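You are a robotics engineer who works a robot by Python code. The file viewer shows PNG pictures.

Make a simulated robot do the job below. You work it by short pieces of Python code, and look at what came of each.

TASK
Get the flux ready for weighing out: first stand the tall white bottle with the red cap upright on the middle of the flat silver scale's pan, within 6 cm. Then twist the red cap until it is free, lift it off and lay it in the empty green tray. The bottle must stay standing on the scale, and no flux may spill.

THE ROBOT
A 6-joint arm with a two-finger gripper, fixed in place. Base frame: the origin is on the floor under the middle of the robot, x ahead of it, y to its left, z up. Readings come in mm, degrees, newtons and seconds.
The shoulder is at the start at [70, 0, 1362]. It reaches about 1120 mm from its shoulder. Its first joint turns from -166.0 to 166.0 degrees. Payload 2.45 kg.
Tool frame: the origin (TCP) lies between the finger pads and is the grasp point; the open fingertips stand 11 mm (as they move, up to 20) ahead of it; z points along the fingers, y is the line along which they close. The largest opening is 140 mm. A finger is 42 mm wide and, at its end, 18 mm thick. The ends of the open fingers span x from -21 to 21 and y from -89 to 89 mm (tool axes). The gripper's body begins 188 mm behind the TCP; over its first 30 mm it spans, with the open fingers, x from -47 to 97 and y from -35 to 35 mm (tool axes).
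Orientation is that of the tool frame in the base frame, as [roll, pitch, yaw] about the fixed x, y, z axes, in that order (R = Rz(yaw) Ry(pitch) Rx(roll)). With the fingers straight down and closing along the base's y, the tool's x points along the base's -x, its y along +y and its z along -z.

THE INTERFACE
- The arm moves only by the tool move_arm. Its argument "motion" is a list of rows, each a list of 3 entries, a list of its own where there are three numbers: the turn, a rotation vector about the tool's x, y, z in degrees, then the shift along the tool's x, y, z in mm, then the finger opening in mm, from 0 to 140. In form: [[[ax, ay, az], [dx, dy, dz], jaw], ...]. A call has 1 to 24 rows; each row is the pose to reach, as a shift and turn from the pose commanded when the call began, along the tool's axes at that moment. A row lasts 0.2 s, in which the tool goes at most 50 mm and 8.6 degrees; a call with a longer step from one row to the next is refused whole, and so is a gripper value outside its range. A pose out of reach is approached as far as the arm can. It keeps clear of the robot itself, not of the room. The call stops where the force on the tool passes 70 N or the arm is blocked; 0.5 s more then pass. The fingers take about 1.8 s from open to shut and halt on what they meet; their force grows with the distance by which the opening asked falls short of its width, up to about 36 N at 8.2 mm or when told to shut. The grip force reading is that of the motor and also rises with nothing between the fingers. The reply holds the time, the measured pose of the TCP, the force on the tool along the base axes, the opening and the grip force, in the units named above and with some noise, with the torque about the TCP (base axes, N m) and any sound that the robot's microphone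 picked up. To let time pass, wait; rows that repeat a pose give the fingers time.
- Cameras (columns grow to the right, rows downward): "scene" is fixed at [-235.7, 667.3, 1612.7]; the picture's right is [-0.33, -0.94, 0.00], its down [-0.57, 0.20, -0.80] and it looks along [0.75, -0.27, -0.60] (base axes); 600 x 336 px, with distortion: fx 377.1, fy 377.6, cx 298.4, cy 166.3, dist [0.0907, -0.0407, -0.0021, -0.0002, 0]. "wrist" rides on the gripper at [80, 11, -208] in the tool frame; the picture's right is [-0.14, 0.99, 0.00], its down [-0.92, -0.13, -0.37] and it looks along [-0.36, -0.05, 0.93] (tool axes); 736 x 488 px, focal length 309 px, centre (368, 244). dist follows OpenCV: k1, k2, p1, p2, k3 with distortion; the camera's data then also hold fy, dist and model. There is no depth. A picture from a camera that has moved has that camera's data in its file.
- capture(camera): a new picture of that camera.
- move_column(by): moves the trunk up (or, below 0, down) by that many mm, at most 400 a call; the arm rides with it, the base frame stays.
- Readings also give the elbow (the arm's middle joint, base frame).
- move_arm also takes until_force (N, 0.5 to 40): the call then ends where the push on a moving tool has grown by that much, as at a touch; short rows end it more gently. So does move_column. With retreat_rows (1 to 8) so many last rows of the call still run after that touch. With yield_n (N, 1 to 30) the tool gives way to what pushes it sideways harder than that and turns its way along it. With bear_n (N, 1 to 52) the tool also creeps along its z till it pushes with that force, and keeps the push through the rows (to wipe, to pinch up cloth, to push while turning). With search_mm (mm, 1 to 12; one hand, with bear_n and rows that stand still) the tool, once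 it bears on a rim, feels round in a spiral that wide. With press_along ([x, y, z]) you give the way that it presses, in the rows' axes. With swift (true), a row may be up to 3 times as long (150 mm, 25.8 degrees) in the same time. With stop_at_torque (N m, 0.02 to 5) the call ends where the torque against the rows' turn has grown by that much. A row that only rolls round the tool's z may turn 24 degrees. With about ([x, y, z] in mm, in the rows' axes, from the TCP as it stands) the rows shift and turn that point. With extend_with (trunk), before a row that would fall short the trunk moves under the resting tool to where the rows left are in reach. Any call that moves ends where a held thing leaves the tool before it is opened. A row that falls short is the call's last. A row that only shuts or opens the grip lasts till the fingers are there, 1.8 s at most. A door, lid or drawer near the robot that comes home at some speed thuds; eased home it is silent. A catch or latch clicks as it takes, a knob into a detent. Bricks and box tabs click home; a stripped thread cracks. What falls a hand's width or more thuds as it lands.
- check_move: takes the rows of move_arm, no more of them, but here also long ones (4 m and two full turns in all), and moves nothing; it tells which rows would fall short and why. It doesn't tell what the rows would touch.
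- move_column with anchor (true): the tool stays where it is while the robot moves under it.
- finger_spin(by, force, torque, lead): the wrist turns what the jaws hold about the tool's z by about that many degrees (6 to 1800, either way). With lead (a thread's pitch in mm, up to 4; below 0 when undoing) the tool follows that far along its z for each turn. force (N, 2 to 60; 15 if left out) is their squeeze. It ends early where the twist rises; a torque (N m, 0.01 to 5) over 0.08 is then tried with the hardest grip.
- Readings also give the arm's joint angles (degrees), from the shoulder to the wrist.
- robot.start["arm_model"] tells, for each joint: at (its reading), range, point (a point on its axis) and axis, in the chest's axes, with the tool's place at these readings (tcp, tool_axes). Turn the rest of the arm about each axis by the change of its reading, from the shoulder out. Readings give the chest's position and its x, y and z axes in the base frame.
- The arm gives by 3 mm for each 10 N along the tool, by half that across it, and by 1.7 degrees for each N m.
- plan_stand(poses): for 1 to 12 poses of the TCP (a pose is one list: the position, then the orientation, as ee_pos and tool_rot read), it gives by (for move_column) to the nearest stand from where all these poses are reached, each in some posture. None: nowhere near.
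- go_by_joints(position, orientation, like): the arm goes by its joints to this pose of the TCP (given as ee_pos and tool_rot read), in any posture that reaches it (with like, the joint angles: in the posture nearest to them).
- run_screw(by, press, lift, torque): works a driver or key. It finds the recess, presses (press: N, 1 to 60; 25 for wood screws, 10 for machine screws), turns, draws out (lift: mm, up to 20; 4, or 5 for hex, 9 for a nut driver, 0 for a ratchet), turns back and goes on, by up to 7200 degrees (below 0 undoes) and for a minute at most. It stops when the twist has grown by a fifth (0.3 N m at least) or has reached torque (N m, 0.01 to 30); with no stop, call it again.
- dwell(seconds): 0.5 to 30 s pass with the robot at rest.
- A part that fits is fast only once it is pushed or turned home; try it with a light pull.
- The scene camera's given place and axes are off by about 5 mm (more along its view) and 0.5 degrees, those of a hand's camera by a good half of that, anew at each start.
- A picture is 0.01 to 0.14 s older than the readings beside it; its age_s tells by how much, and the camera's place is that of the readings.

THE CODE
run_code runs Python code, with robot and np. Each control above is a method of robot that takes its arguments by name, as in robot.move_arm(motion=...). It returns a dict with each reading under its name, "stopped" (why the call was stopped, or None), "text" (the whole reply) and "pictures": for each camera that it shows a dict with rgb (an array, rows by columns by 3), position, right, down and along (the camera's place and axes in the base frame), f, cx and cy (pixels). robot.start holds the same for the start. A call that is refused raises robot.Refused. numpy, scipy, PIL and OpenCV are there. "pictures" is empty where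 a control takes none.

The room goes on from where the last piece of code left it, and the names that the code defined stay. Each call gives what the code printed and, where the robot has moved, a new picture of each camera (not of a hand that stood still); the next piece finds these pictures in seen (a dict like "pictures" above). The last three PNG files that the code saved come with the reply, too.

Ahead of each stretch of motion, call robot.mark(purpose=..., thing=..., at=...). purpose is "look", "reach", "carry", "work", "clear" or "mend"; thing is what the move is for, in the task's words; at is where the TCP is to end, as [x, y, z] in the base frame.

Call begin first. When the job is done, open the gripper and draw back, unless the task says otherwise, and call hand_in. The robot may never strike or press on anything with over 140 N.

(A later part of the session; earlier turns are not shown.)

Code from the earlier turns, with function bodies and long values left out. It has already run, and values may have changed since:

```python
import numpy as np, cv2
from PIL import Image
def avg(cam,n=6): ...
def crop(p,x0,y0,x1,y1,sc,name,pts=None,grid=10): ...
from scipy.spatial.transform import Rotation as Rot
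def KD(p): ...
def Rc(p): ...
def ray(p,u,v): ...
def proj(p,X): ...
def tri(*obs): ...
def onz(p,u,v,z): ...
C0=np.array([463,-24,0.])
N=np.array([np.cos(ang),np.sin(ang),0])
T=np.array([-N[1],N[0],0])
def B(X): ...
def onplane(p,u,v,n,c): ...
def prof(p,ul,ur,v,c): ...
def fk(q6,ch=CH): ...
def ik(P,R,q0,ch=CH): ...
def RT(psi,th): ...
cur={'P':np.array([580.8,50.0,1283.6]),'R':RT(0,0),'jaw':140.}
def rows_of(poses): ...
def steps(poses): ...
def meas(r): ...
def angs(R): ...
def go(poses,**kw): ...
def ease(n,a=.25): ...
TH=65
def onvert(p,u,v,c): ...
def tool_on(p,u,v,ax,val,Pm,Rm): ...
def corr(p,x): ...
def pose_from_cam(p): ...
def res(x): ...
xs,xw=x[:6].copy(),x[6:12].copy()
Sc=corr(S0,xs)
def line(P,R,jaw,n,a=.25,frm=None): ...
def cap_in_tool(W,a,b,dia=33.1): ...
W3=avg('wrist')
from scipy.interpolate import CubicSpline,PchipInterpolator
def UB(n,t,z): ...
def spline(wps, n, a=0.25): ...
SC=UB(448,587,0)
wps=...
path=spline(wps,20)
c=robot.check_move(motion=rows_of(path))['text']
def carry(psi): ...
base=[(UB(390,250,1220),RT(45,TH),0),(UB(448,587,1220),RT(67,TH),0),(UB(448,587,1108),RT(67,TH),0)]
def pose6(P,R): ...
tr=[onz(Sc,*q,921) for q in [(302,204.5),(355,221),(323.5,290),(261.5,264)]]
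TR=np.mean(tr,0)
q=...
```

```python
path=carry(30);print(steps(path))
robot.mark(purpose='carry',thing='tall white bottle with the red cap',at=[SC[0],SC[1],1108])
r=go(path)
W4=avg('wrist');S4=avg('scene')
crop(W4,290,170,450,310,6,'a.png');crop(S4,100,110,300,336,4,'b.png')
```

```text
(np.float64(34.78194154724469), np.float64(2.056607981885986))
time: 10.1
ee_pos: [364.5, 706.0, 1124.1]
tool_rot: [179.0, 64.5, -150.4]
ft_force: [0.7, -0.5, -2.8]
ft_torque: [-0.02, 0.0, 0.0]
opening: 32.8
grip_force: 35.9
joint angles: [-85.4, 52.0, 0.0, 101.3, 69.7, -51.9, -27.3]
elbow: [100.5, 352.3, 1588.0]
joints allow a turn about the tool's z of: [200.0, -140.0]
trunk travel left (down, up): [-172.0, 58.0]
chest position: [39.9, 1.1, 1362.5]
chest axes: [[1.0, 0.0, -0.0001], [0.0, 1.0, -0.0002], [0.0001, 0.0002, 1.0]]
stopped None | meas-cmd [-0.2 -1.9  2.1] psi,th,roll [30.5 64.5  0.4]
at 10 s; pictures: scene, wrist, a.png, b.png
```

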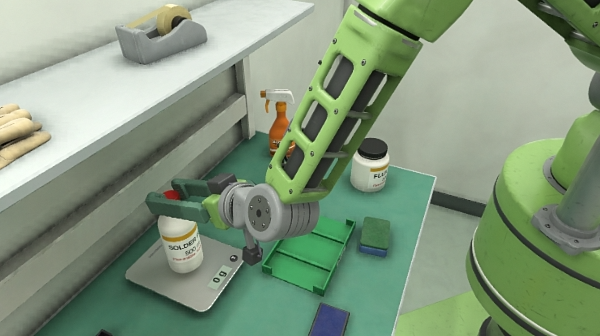

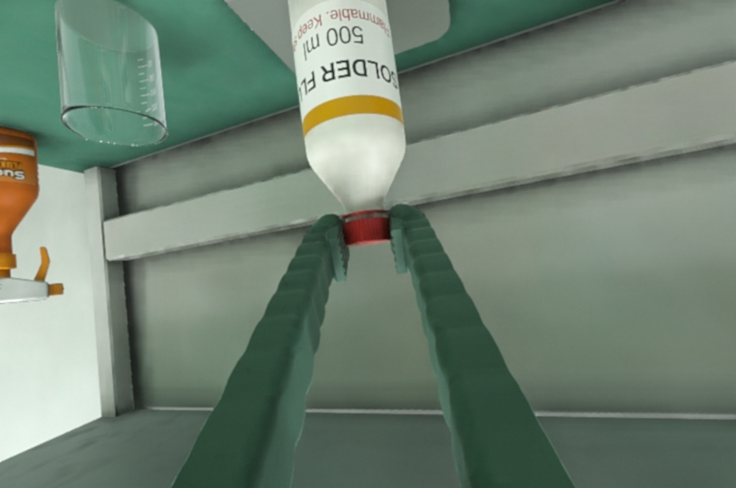

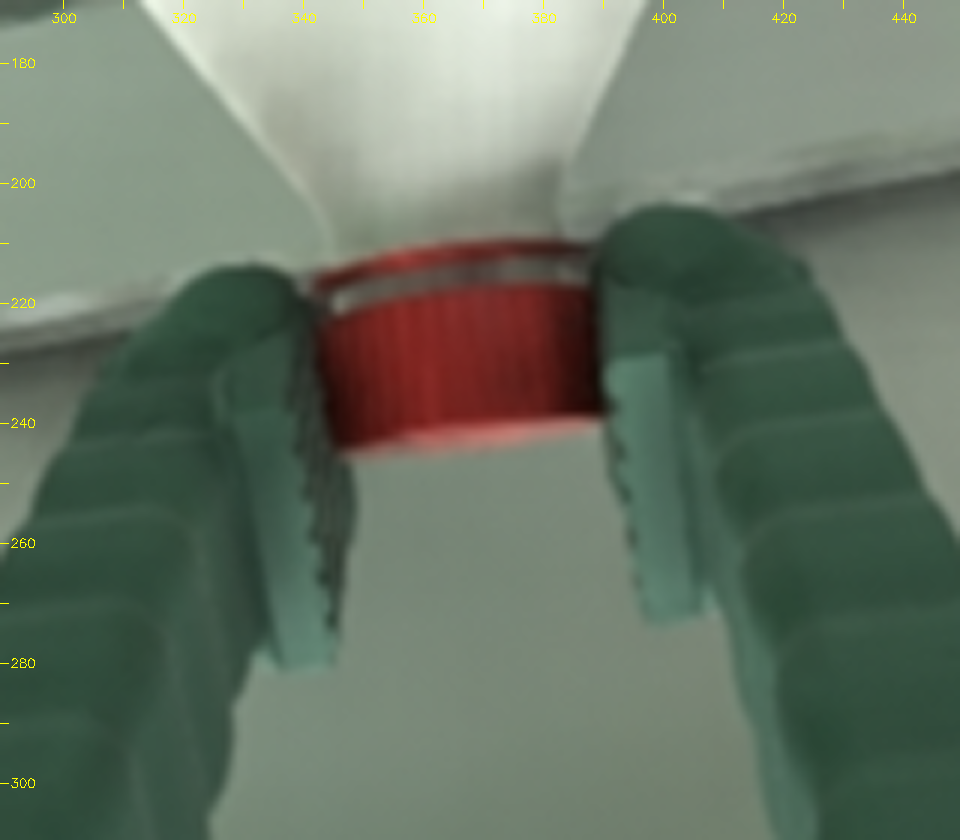

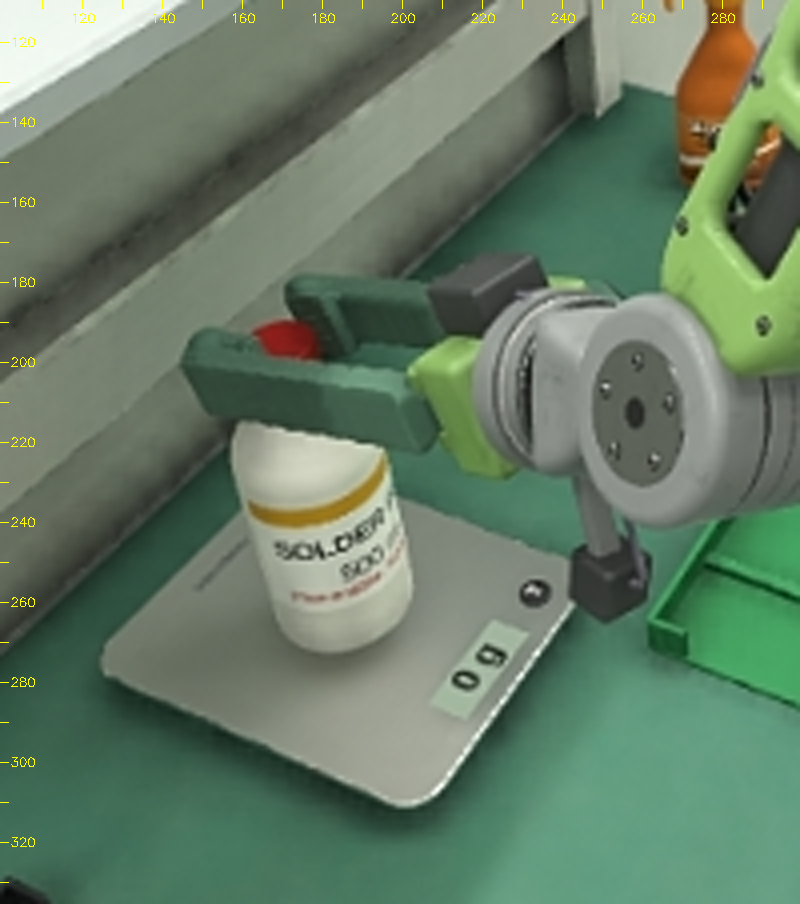

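```python
def sync(r):
    cur['P'],cur['R']=meas(r)
Pa=cur['P'].copy()
r=go([(Pa+[0,1,-5],RT(30,65.5),0)]+[(Pa+[0,1,-d],RT(30,65.5),0) for d in (9,12,14,16,18,20,22,24,26)],until_force=4)
if r['stopped']: sync(r)
S5=avg('scene',3);crop(S5,100,160,300,336,4,'b.png')
```

```text
time: 12.1
ee_pos: [363.5, 708.2, 1109.1]
tool_rot: [179.2, 65.2, -150.4]
ft_force: [-0.9, 0.2, -2.3]
ft_torque: [-0.01, 0.03, 0.0]
opening: 32.8
grip_force: 36.4
joint angles: [-85.5, 54.2, 0.0, 100.4, 68.6, -53.0, -25.7]
elbow: [98.1, 358.3, 1575.0]
joints allow a turn about the tool's z of: [190.0, -140.0]
trunk travel left (down, up): [-172.0, 58.0]
chest position: [39.9, 1.2, 1362.5]
chest axes: [[1.0, 0.0, -0.0001], [0.0, 1.0, -0.0002], [0.0001, 0.0002, 1.0]]
stopped in row 7: the force on the tool changed by as much as was asked; the commanded pose now lies on the row's line, as far along as the tool got
stopped stopped in row 7: the force on the tool changed by as much as was asked; the commanded pose now lies on the row's line, as far along as the tool got | meas-cmd [-1.2 -0.7 13.1] psi,th,roll [30.3 65.2  0.3]
at 12 s; pictures: scene, wrist, b.png
```

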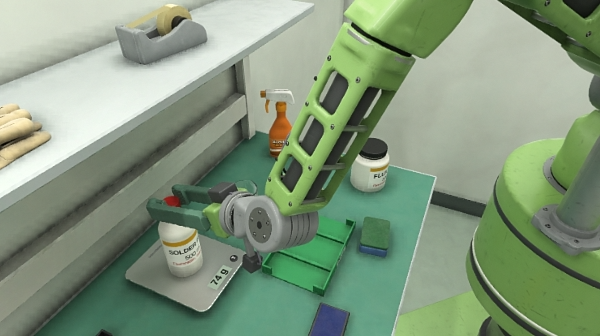

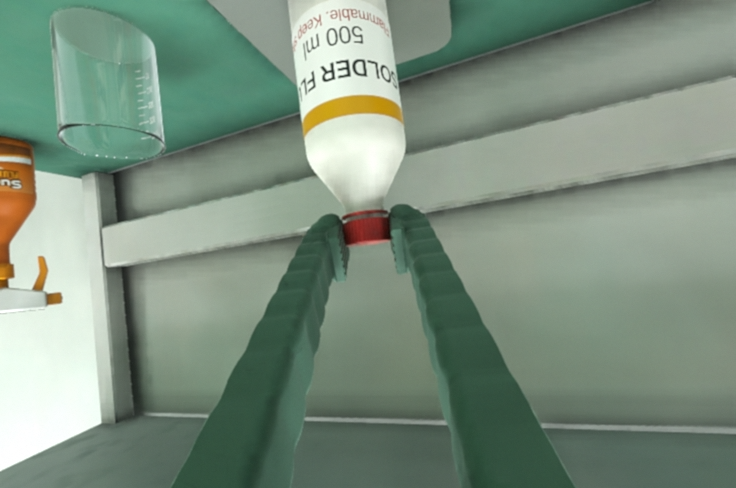

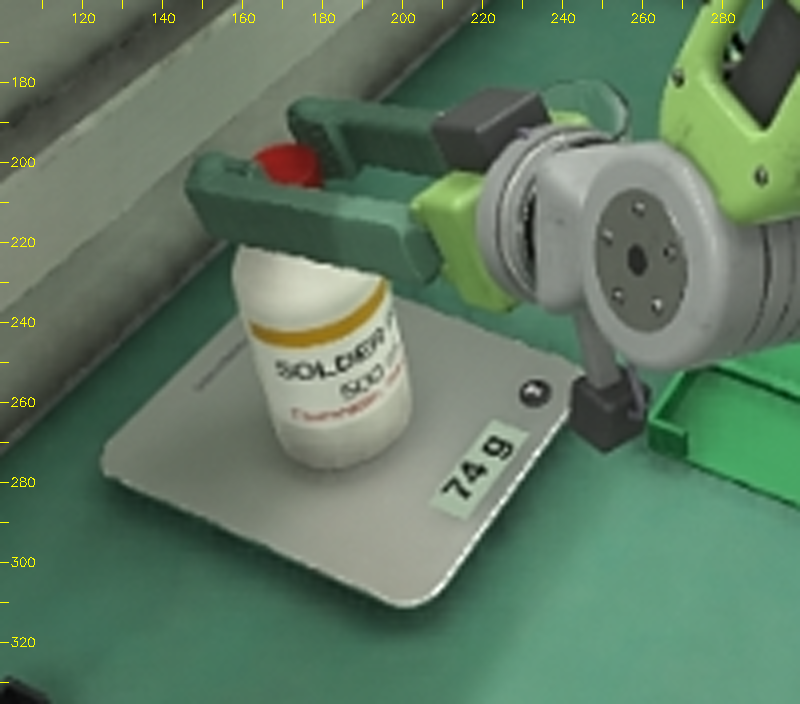

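```python
AX=cur['P'].copy();Rset=cur['R'].copy();psi0=angs(Rset)[0]
def Rz(a): return Rot.from_euler('z',a,degrees=True).as_matrix()
def fwd(psi): return np.array([np.cos(np.radians(psi)),np.sin(np.radians(psi)),0])
def dn(): return (cur['R'].T@[0,0,-1.]).tolist()
robot.mark(purpose='work',thing='red cap',at=AX.tolist())
ds=[0,0,1.5,4.5,8.5,13,17,20]
path=[(AX+fwd(psi0+d)*(1.7 if i else 1.0),Rz(d)@Rset,0) for i,d in enumerate(ds)]
r=go(path,bear_n=30,press_along=dn())
W6=avg('wrist',3);S6=avg('scene',3)
crop(W6,290,170,450,310,6,'a.png');crop(S6,100,160,300,336,4,'b.png')
```

```text
time: 14.0
ee_pos: [366.5, 710.2, 1108.4]
tool_rot: [178.8, 66.6, -131.7]
ft_force: [1.3, -0.2, 23.8]
ft_torque: [-0.02, -0.16, -0.26]
opening: 32.8
grip_force: 35.8
joint angles: [-77.7, 51.4, 0.0, 111.8, 33.2, -52.0, -9.5]
elbow: [146.8, 345.1, 1591.6]
joints allow a turn about the tool's z of: [180.0, -160.0]
trunk travel left (down, up): [-172.0, 58.0]
chest position: [38.2, -1.6, 1361.9]
chest axes: [[1.0, 0.0001, 0.0004], [-0.0001, 1.0, 0.0016], [-0.0004, -0.0016, 1.0]]
stopped None | meas-cmd [ 1.9  0.7 -0.7] psi,th,roll [49.4 66.6  0.5]
at 14 s; pictures: scene, wrist, a.png, b.png
```

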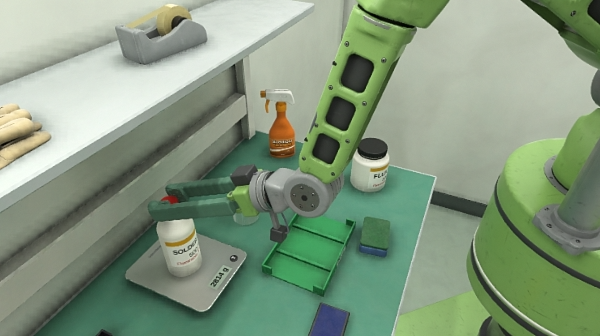

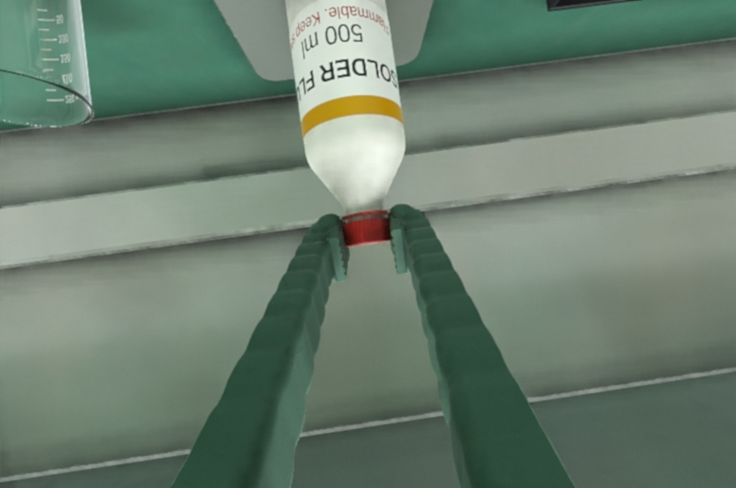

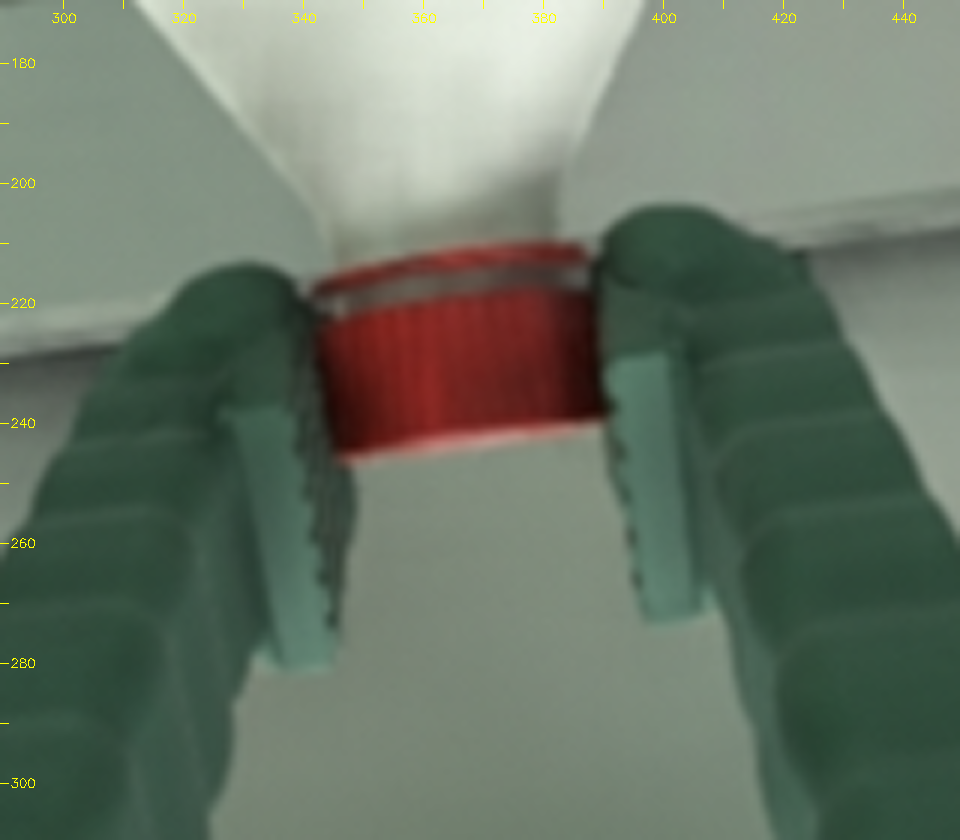

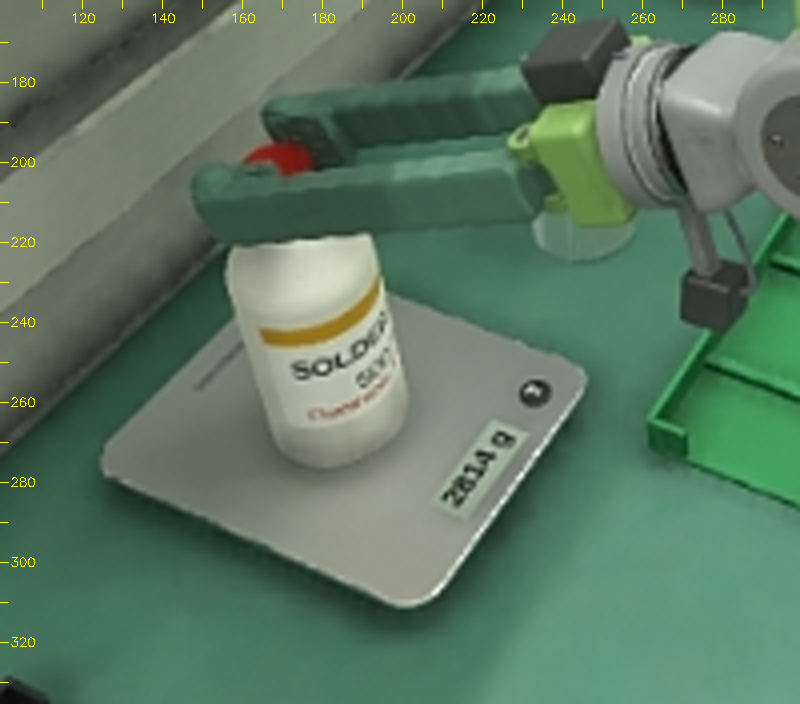

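```python
def Ry(a): return Rot.from_euler('y',a,degrees=True).as_matrix()
print(angs(cur['R']),angs(cur['R']@Ry(2)))
Pb=cur['P'].copy();Rb=cur['R'].copy();pb=angs(Rb)[0]
Pn=Pb+[0,0,-5]-fwd(pb)*1.2
path=[((Pb+Pn)/2,Rb@Ry(1),0),(Pn,Rb@Ry(2),0)]+[(Pn,Rz(d)@Rb@Ry(2),0) for d in (1,3,6,9.5,13,15)]
r=go(path)
W7=avg('wrist',3);S7=avg('scene',3)
crop(W7,290,170,450,310,6,'a.png');crop(S7,100,160,300,336,4,'b.png')
```

```text
[50.3 65.2  0.3] [50.3 63.2  0.3]
time: 15.9
ee_pos: [365.1, 711.2, 1108.2]
tool_rot: [178.4, 65.1, -117.2]
ft_force: [1.2, 0.7, 31.4]
ft_torque: [0.14, 0.13, -0.32]
opening: 32.2
grip_force: 36.3
joint angles: [-69.1, 49.5, 0.0, 115.1, 5.4, -49.5, -0.8]
elbow: [193.6, 316.2, 1603.5]
joints allow a turn about the tool's z of: [170.0, -170.0]
trunk travel left (down, up): [-172.0, 58.0]
chest position: [37.7, -1.7, 1361.9]
chest axes: [[1.0, 0.0001, 0.0008], [-0.0001, 1.0, 0.0017], [-0.0008, -0.0017, 1.0]]
stopped None | meas-cmd [1.3 2.6 4.1] psi,th,roll [64.3 65.1  0.7]
at 16 s; pictures: scene, wrist, a.png, b.png
```

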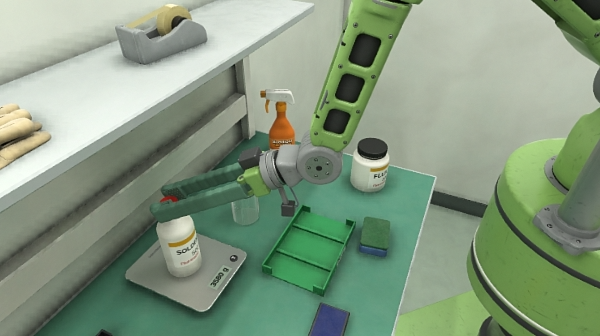

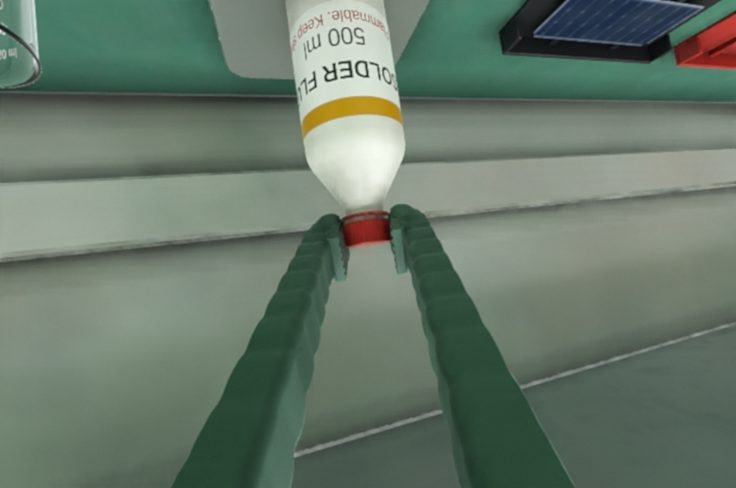

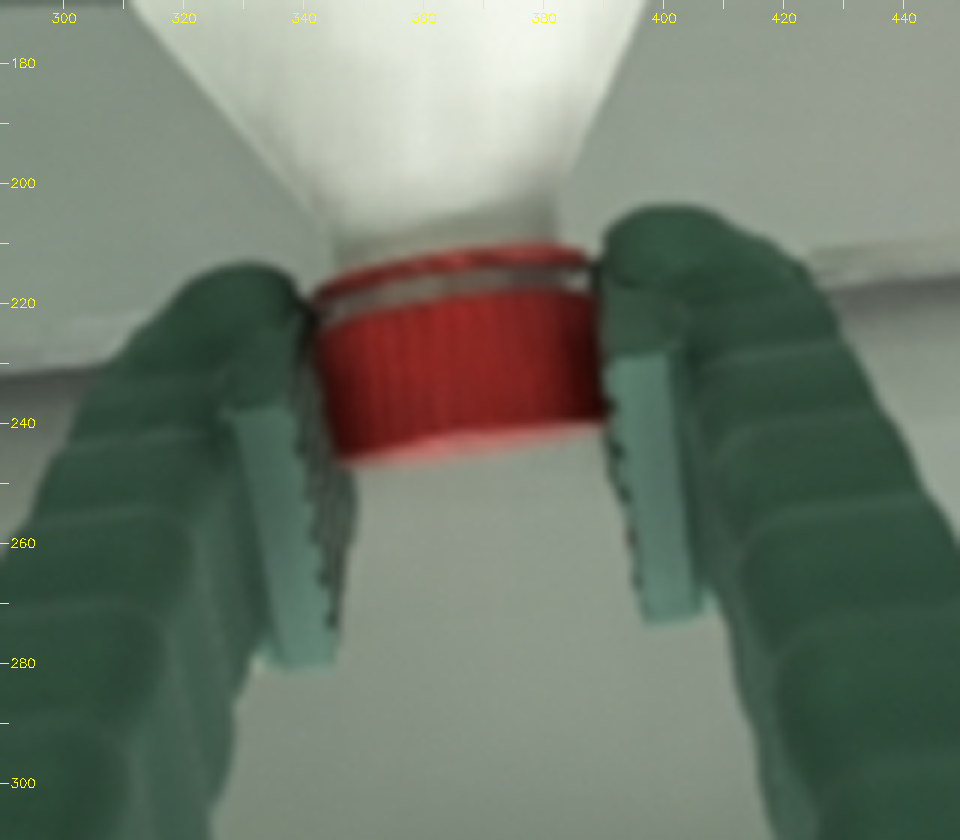

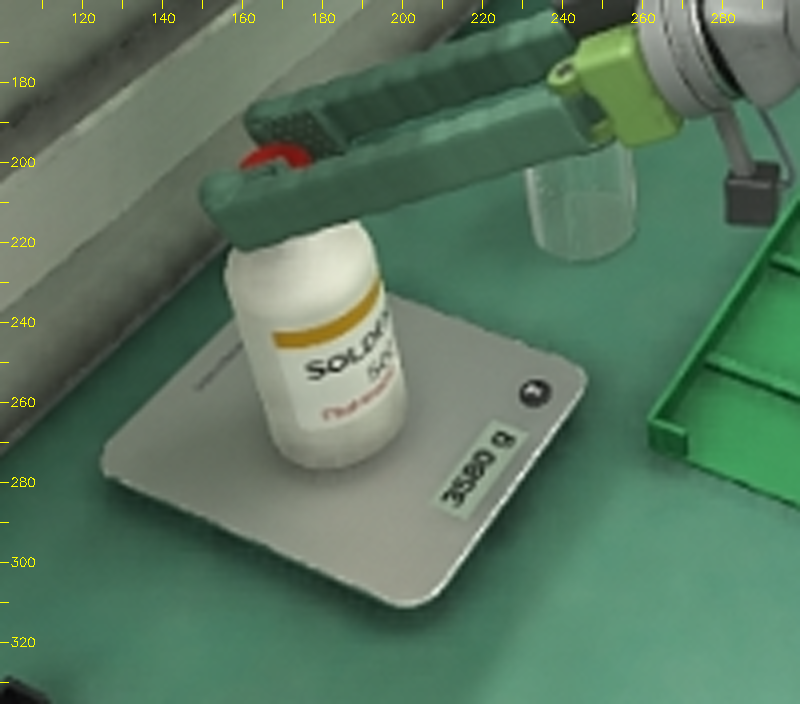

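```python
Pb=cur['P'].copy();Rb=cur['R'].copy();pb=angs(Rb)[0]
Pn=Pb+[0,0,-9]-fwd(pb)*1.0
path=[((Pb+Pn)/2,Rb@Ry(.5),0),(Pn,Rb@Ry(1),0)]+[(Pn,Rz(d)@Rb@Ry(1),0) for d in (.5,2,4.5,7.5,10.5,12)]
r=go(path)
W8=avg('wrist',3);S8=avg('scene',3)
crop(W8,290,170,450,310,6,'a.png');crop(S8,100,160,300,336,4,'b.png')
```

```text
time: 17.8
ee_pos: [365.6, 710.0, 1106.3]
tool_rot: [179.6, 64.5, -103.7]
ft_force: [-1.4, 2.3, 43.1]
ft_torque: [0.12, 0.05, -0.34]
opening: 31.9
grip_force: 35.8
joint angles: [-62.0, 49.8, 0.0, 113.8, -17.7, -48.5, 5.7]
elbow: [233.6, 302.1, 1599.9]
joints allow a turn about the tool's z of: [160.0, -170.0]
trunk travel left (down, up): [-172.0, 58.0]
chest position: [38.6, -2.0, 1362.8]
chest axes: [[1.0, 0.0, 0.0015], [0.0, 1.0, 0.0023], [-0.0015, -0.0023, 1.0]]
stopped None | meas-cmd [ 2.2  2.3 11.2] psi,th,roll [76.7 64.5  0.2]
at 18 s; pictures: scene, wrist, a.png, b.png
```

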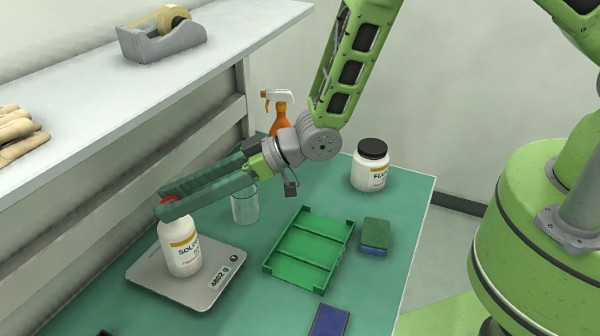

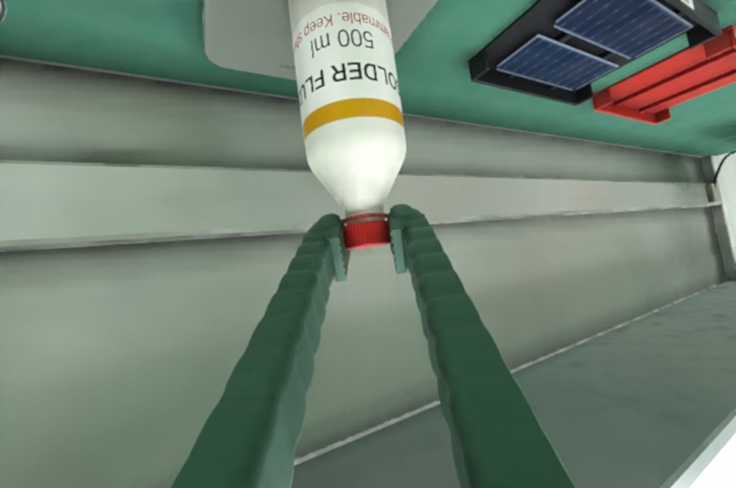

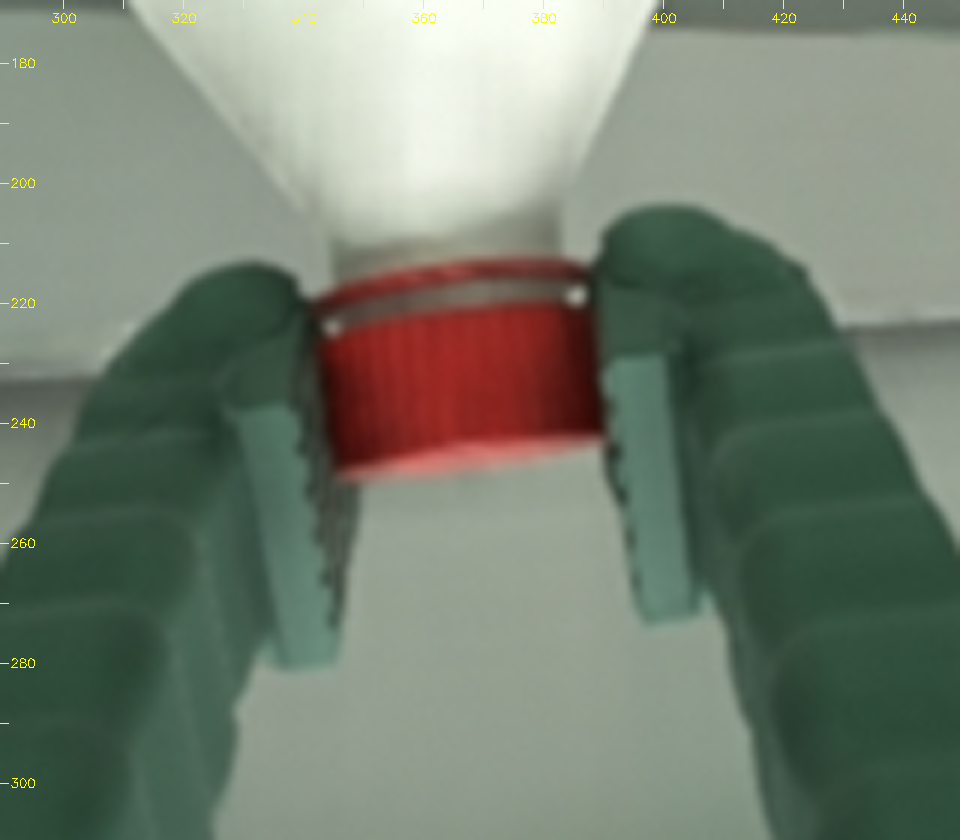

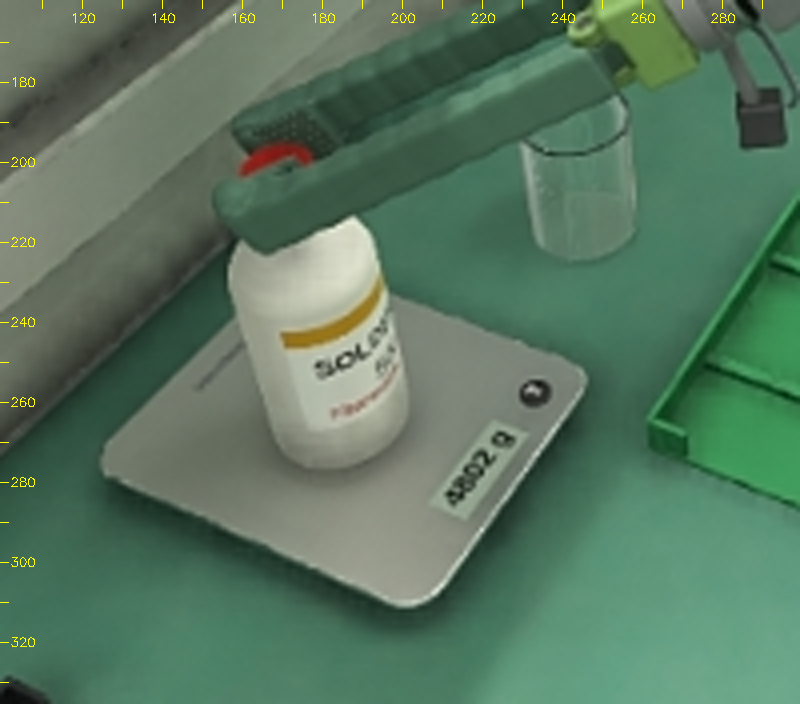

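```python
from scipy.ndimage import map_coordinates,gaussian_filter1d
def unwrap(W,c,rad,zs,az):
    Wc=corr(W,xw);A,Z=np.meshgrid(np.radians(az),zs)
    X=np.stack([c[0]+rad*np.cos(A),c[1]+rad*np.sin(A),Z],-1).reshape(-1,3);uv=proj(Wc,X)
    return np.stack([map_coordinates(W['rgb'][...,k].astype(float),[uv[:,1],uv[:,0]],order=3) for k in range(3)],-1).reshape(len(zs),len(az),3)
ims=[];ims2=[]
for nm,W in [('W3',W3),('W4',W4),('W6',W6),('W7',W7),('W8',W8)]:
    P,R=pose_from_cam(W);ps=angs(R)[0];az=np.arange(-60,60,.15)
    u=unwrap(W,P,16.5,P[2]-np.arange(2,14,.12),ps+180+az);g=u[...,0].mean(0);h=g-gaussian_filter1d(g,30)
    fr=np.arange(20,80,.5);win=np.hanning(len(az));amp=[(h*win*np.exp(-1j*f*np.radians(az))).sum() for f in fr];k=np.argmax(np.abs(amp))
    print(nm,round(ps,1),'ribs',fr[k],round(abs(amp[k])),'phase deg',round(-np.degrees(np.angle(amp[k]))/fr[k],2))
    v=u[...,0];v=v-gaussian_filter1d(v,30,axis=1);ims.append(np.clip(128+v*12,0,255))
    ims2.append(unwrap(W,P,37,P[2]-np.arange(80,160,.5),ps+180+az))
Image.fromarray(np.vstack(ims).astype(np.uint8)).save('a.png');Image.fromarray(np.clip(np.vstack(ims2),0,255).astype(np.uint8)).save('b.png')
```

```text
W3 41.2 ribs 35.0 250 phase deg -4.02
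W4 30.3 ribs 35.0 231 phase deg -4.26
W6 49.5 ribs 35.0 231 phase deg -4.31
W7 64.2 ribs 36.0 257 phase deg 2.11
W8 76.5 ribs 36.0 286 phase deg 0.28
at 18 s; pictures: a.png, b.png
```

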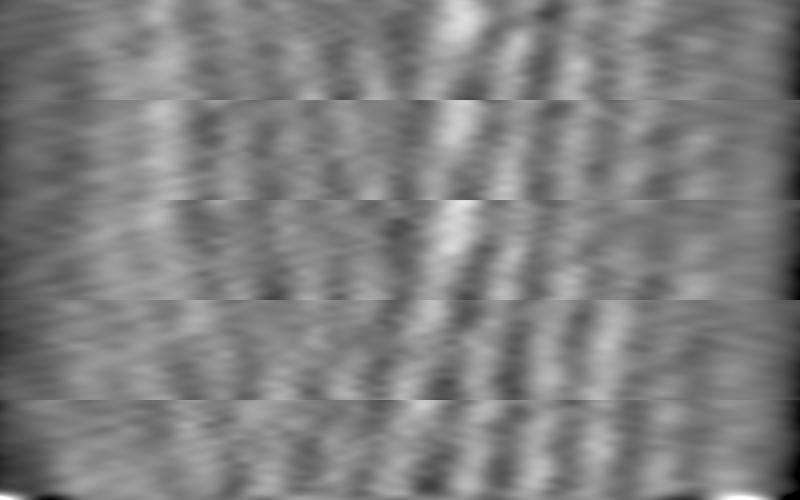

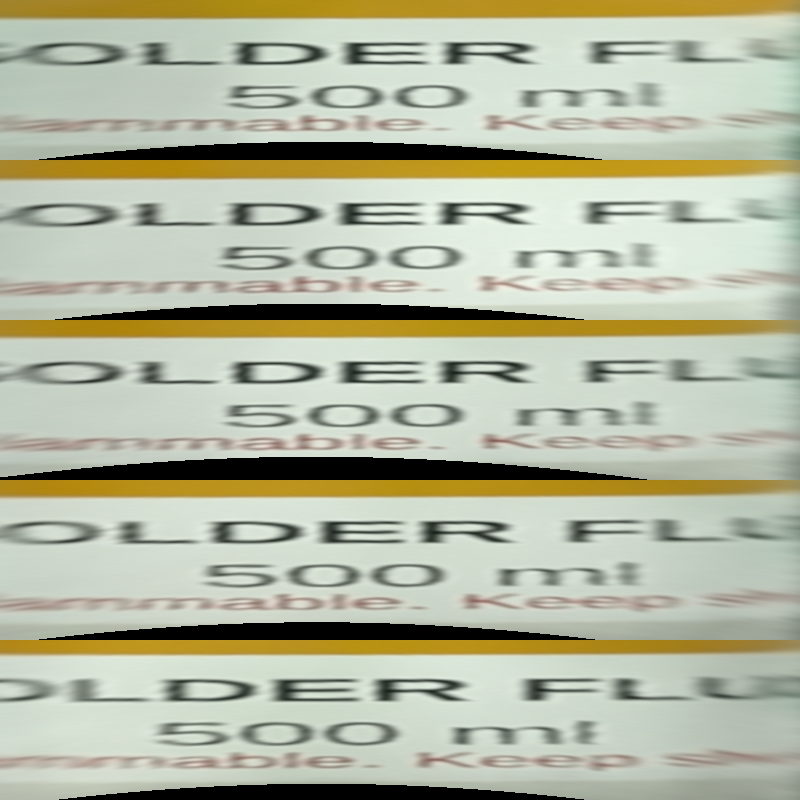

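```python
def report(Ws):
    ims2=[]
    for nm,W in Ws:
        P,R=pose_from_cam(W);ps=angs(R)[0];az=np.arange(-60,60,.15)
        u=unwrap(W,P,16.5,P[2]-np.arange(1,12,.12),ps+180+az);g=u[...,0].mean(0);h=g-gaussian_filter1d(g,30)
        a=(h*np.hanning(len(az))*np.exp(-36j*np.radians(az))).sum();print(nm,round(ps,1),round(abs(a)),'rib phase',round(-np.degrees(np.angle(a))/36,2))
        ims2.append(unwrap(W,P,37,P[2]-np.arange(75,155,.5),ps+180+az))
    Image.fromarray(np.clip(np.vstack(ims2),0,255).astype(np.uint8)).save('c.png')
Pb=cur['P'].copy();Rb=cur['R'].copy()
r=go([(Pb,Rz(d)@Rb,0) for d in (1,3.5,7,11,14,16)])
W9=avg('wrist',3);S9=avg('scene',3)
crop(W9,290,170,450,310,6,'a.png');crop(S9,100,160,300,336,4,'b.png');report([('W8',W8),('W9',W9)])
```

```text
time: 19.3
ee_pos: [365.6, 709.7, 1106.3]
tool_rot: [-179.8, 64.4, -87.0]
ft_force: [-2.8, 2.7, 46.0]
ft_torque: [0.24, 0.1, -0.24]
opening: 31.9
grip_force: 35.9
joint angles: [-53.8, 51.8, 0.0, 107.1, -48.8, -48.9, 17.5]
elbow: [279.5, 286.9, 1589.0]
joints allow a turn about the tool's z of: [150.0, -190.0]
trunk travel left (down, up): [-172.0, 58.0]
chest position: [38.9, -2.0, 1362.8]
chest axes: [[1.0, 0.0, 0.0012], [0.0, 1.0, 0.0024], [-0.0012, -0.0024, 1.0]]
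stopped None | meas-cmd [ 2.2  2.  11.2] psi,th,roll [92.8 64.4 -0.1]
W8 76.5 269 rib phase 0.57
W9 92.9 365 rib phase 0.9
at 19 s; pictures: scene, wrist, a.png, b.png, c.png
```

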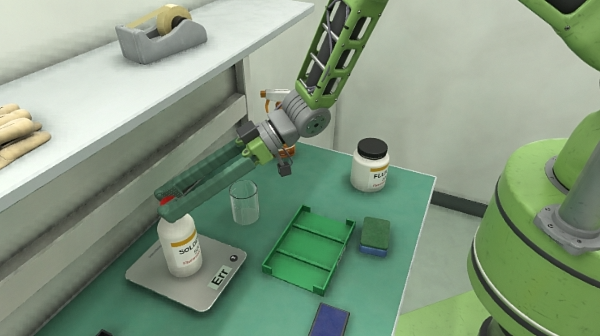

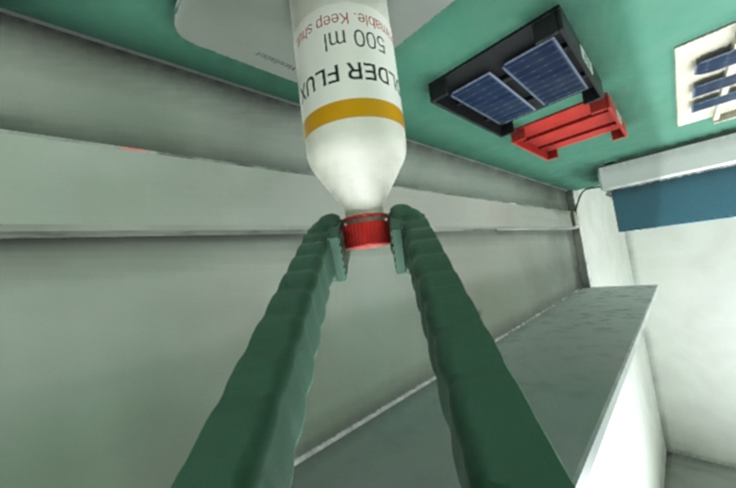

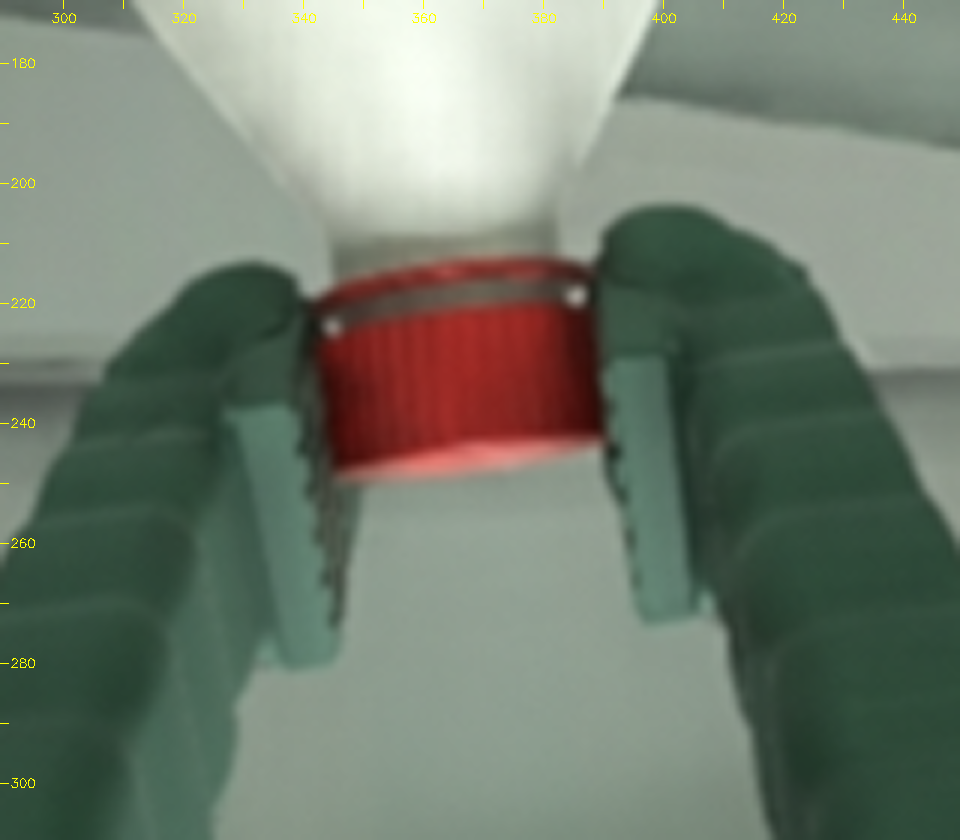

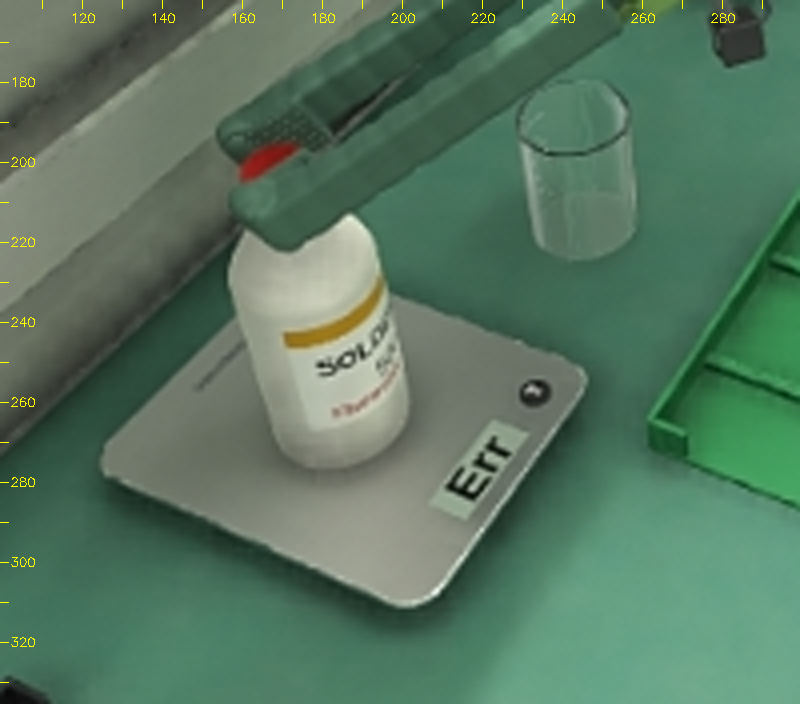

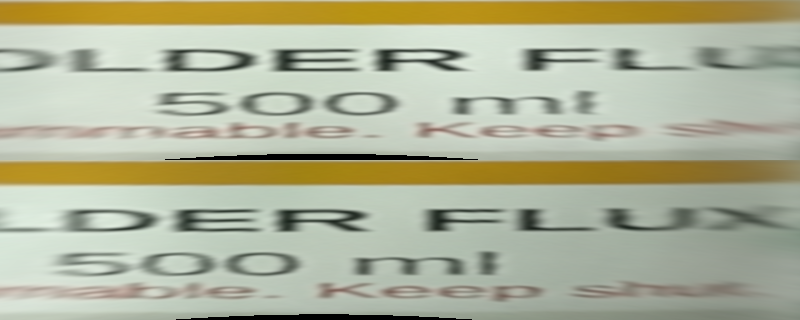

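```python
W9c=corr(W9,xw)
for z in (1315,1325,1335): print(z,B(onz(W9c,575,486,z)),B(onz(W9c,655,288,z)),'back',B(onz(W9c,297,465,z)),B(onz(corr(W3,xw),297,424,z)))
Pb=cur['P'].copy();Rb=cur['R'].copy();pb=angs(Rb)[0]
path=[(Pb+[0,0,h]+fwd(pb)*h*.08,Rz(d)@Rb@Ry(-h*.1),0) for d,h in [(1,5),(4,9),(8,11),(12.5,13),(16.5,15),(19.5,17),(21,18)]]
r=go(path)
W10=avg('wrist',3);S10=avg('scene',3)
crop(W10,290,170,450,310,6,'a.png');crop(S10,100,20,400,336,3,'b.png');report([('W9',W9),('W10',W10)])
```

```text
1315 [ 381.6  716.4 1315. ] [ 385.4 1870.6 1315. ] back [ 603.2  597.3 1315. ] [ 597.4   85.8 1315. ]
1325 [ 386.1  731.  1325. ] [ 390.1 1945.3 1325. ] back [ 619.3  605.8 1325. ] [ 617.9   77.  1325. ]
1335 [ 390.7  745.7 1335. ] [ 394.9 2019.9 1335. ] back [ 635.4  614.2 1335. ] [ 638.3   68.1 1335. ]
time: 21.1
ee_pos: [365.5, 709.2, 1106.5]
tool_rot: [-179.3, 64.6, -65.4]
ft_force: [1.0, 3.6, 17.4]
ft_torque: [0.24, -0.14, -0.02]
opening: 31.9
grip_force: 36.2
joint angles: [-47.2, 57.7, 0.0, 90.9, -84.3, -56.4, 34.7]
elbow: [323.7, 273.8, 1547.6]
joints allow a turn about the tool's z of: [130.0, -200.0]
trunk travel left (down, up): [-172.0, 58.0]
chest position: [39.5, -0.9, 1362.3]
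chest axes: [[1.0, 0.0, 0.0003], [0.0, 1.0, 0.0008], [-0.0003, -0.0008, 1.0]]
stopped None | meas-cmd [ 2.2  0.1 -6.6] psi,th,roll [114.   64.6  -0.3]
W9 92.9 365 rib phase 0.9
W10 114.0 549 rib phase 1.6
at 21 s; pictures: scene, wrist, a.png, b.png, c.png
```

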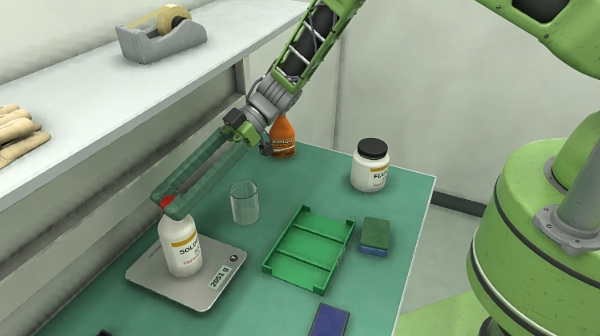

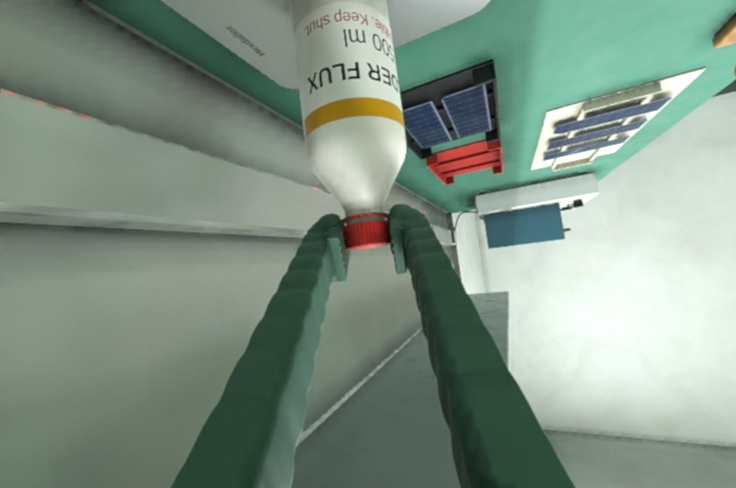

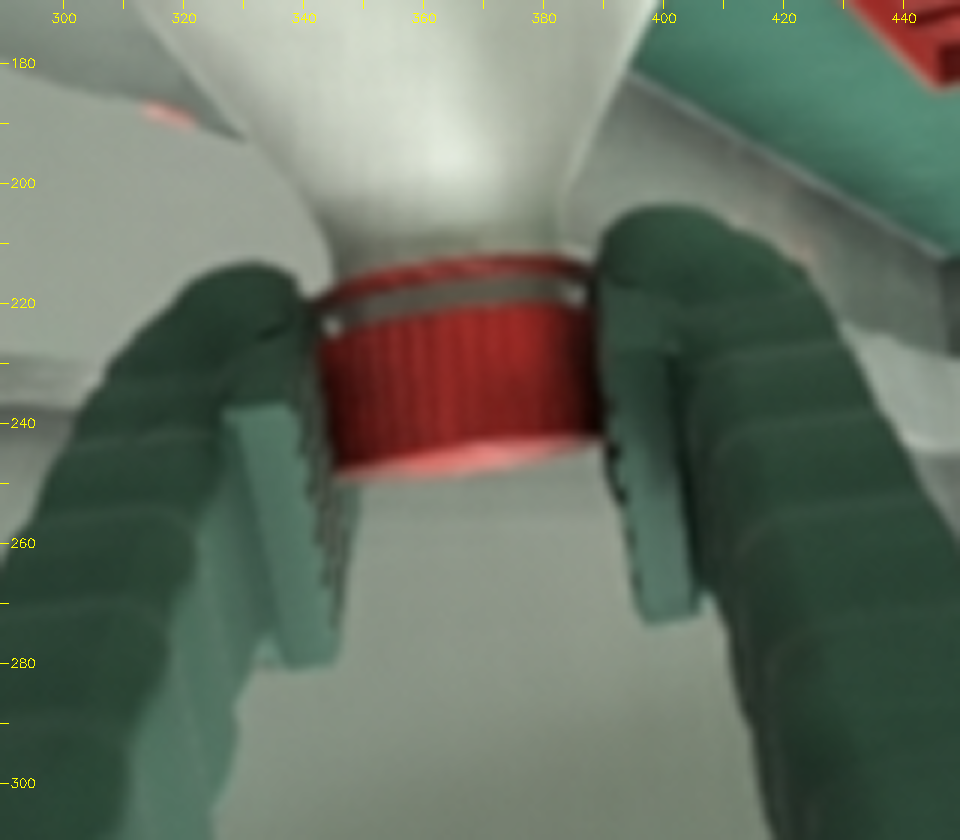

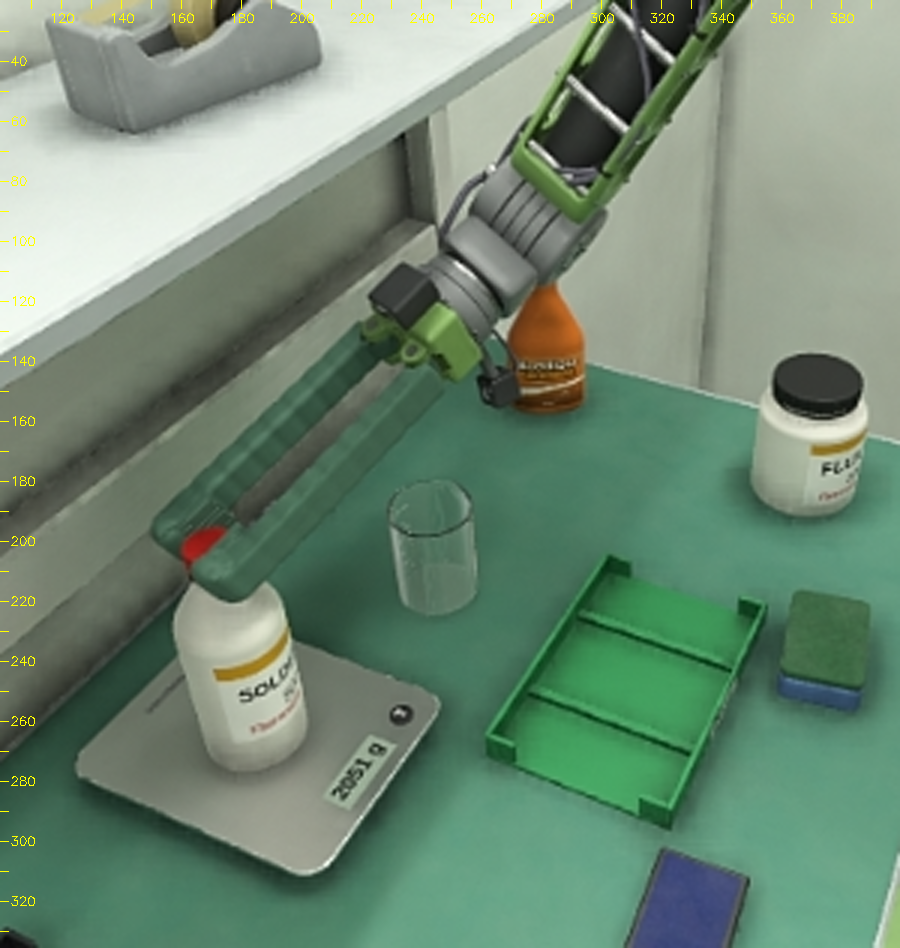

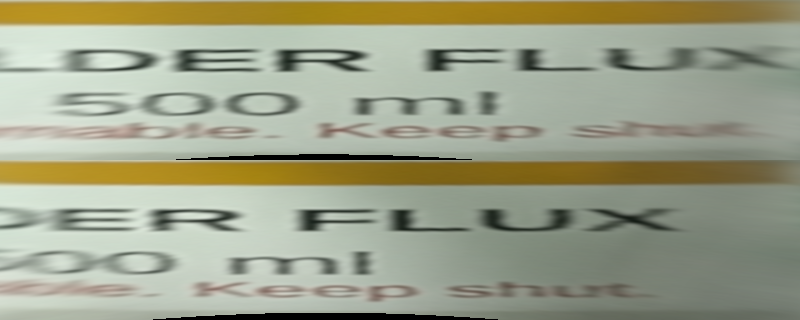

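```python
Pb=cur['P'].copy();Rb=cur['R'].copy();pb=angs(Rb)[0]
r=go([(Pb+[0,0,h]+fwd(pb)*h*.1,Rb@Ry(-h*.1),0) for h in (4,8,10)])
W11=avg('wrist',3);S11=avg('scene',3)
crop(W11,290,170,450,310,6,'a.png');crop(S11,100,160,300,336,4,'b.png')
```

```text
time: 22.0
ee_pos: [363.4, 708.6, 1106.7]
tool_rot: [179.9, 64.9, -66.2]
ft_force: [-0.5, 1.0, -3.0]
ft_torque: [-0.08, -0.06, 0.01]
opening: 31.9
grip_force: 36.0
joint angles: [-47.2, 57.5, 0.0, 91.5, -84.0, -56.8, 34.5]
elbow: [322.0, 273.0, 1552.5]
joints allow a turn about the tool's z of: [130.0, -200.0]
trunk travel left (down, up): [-172.0, 58.0]
chest position: [41.2, 0.5, 1360.7]
chest axes: [[1.0, 0.0, 0.0001], [0.0, 1.0, -0.0003], [-0.0001, 0.0003, 1.0]]
stopped None | meas-cmd [  0.5  -1.4 -16.4] psi,th,roll [113.9  64.9   0. ]
at 22 s; pictures: scene, wrist, a.png, b.png
```

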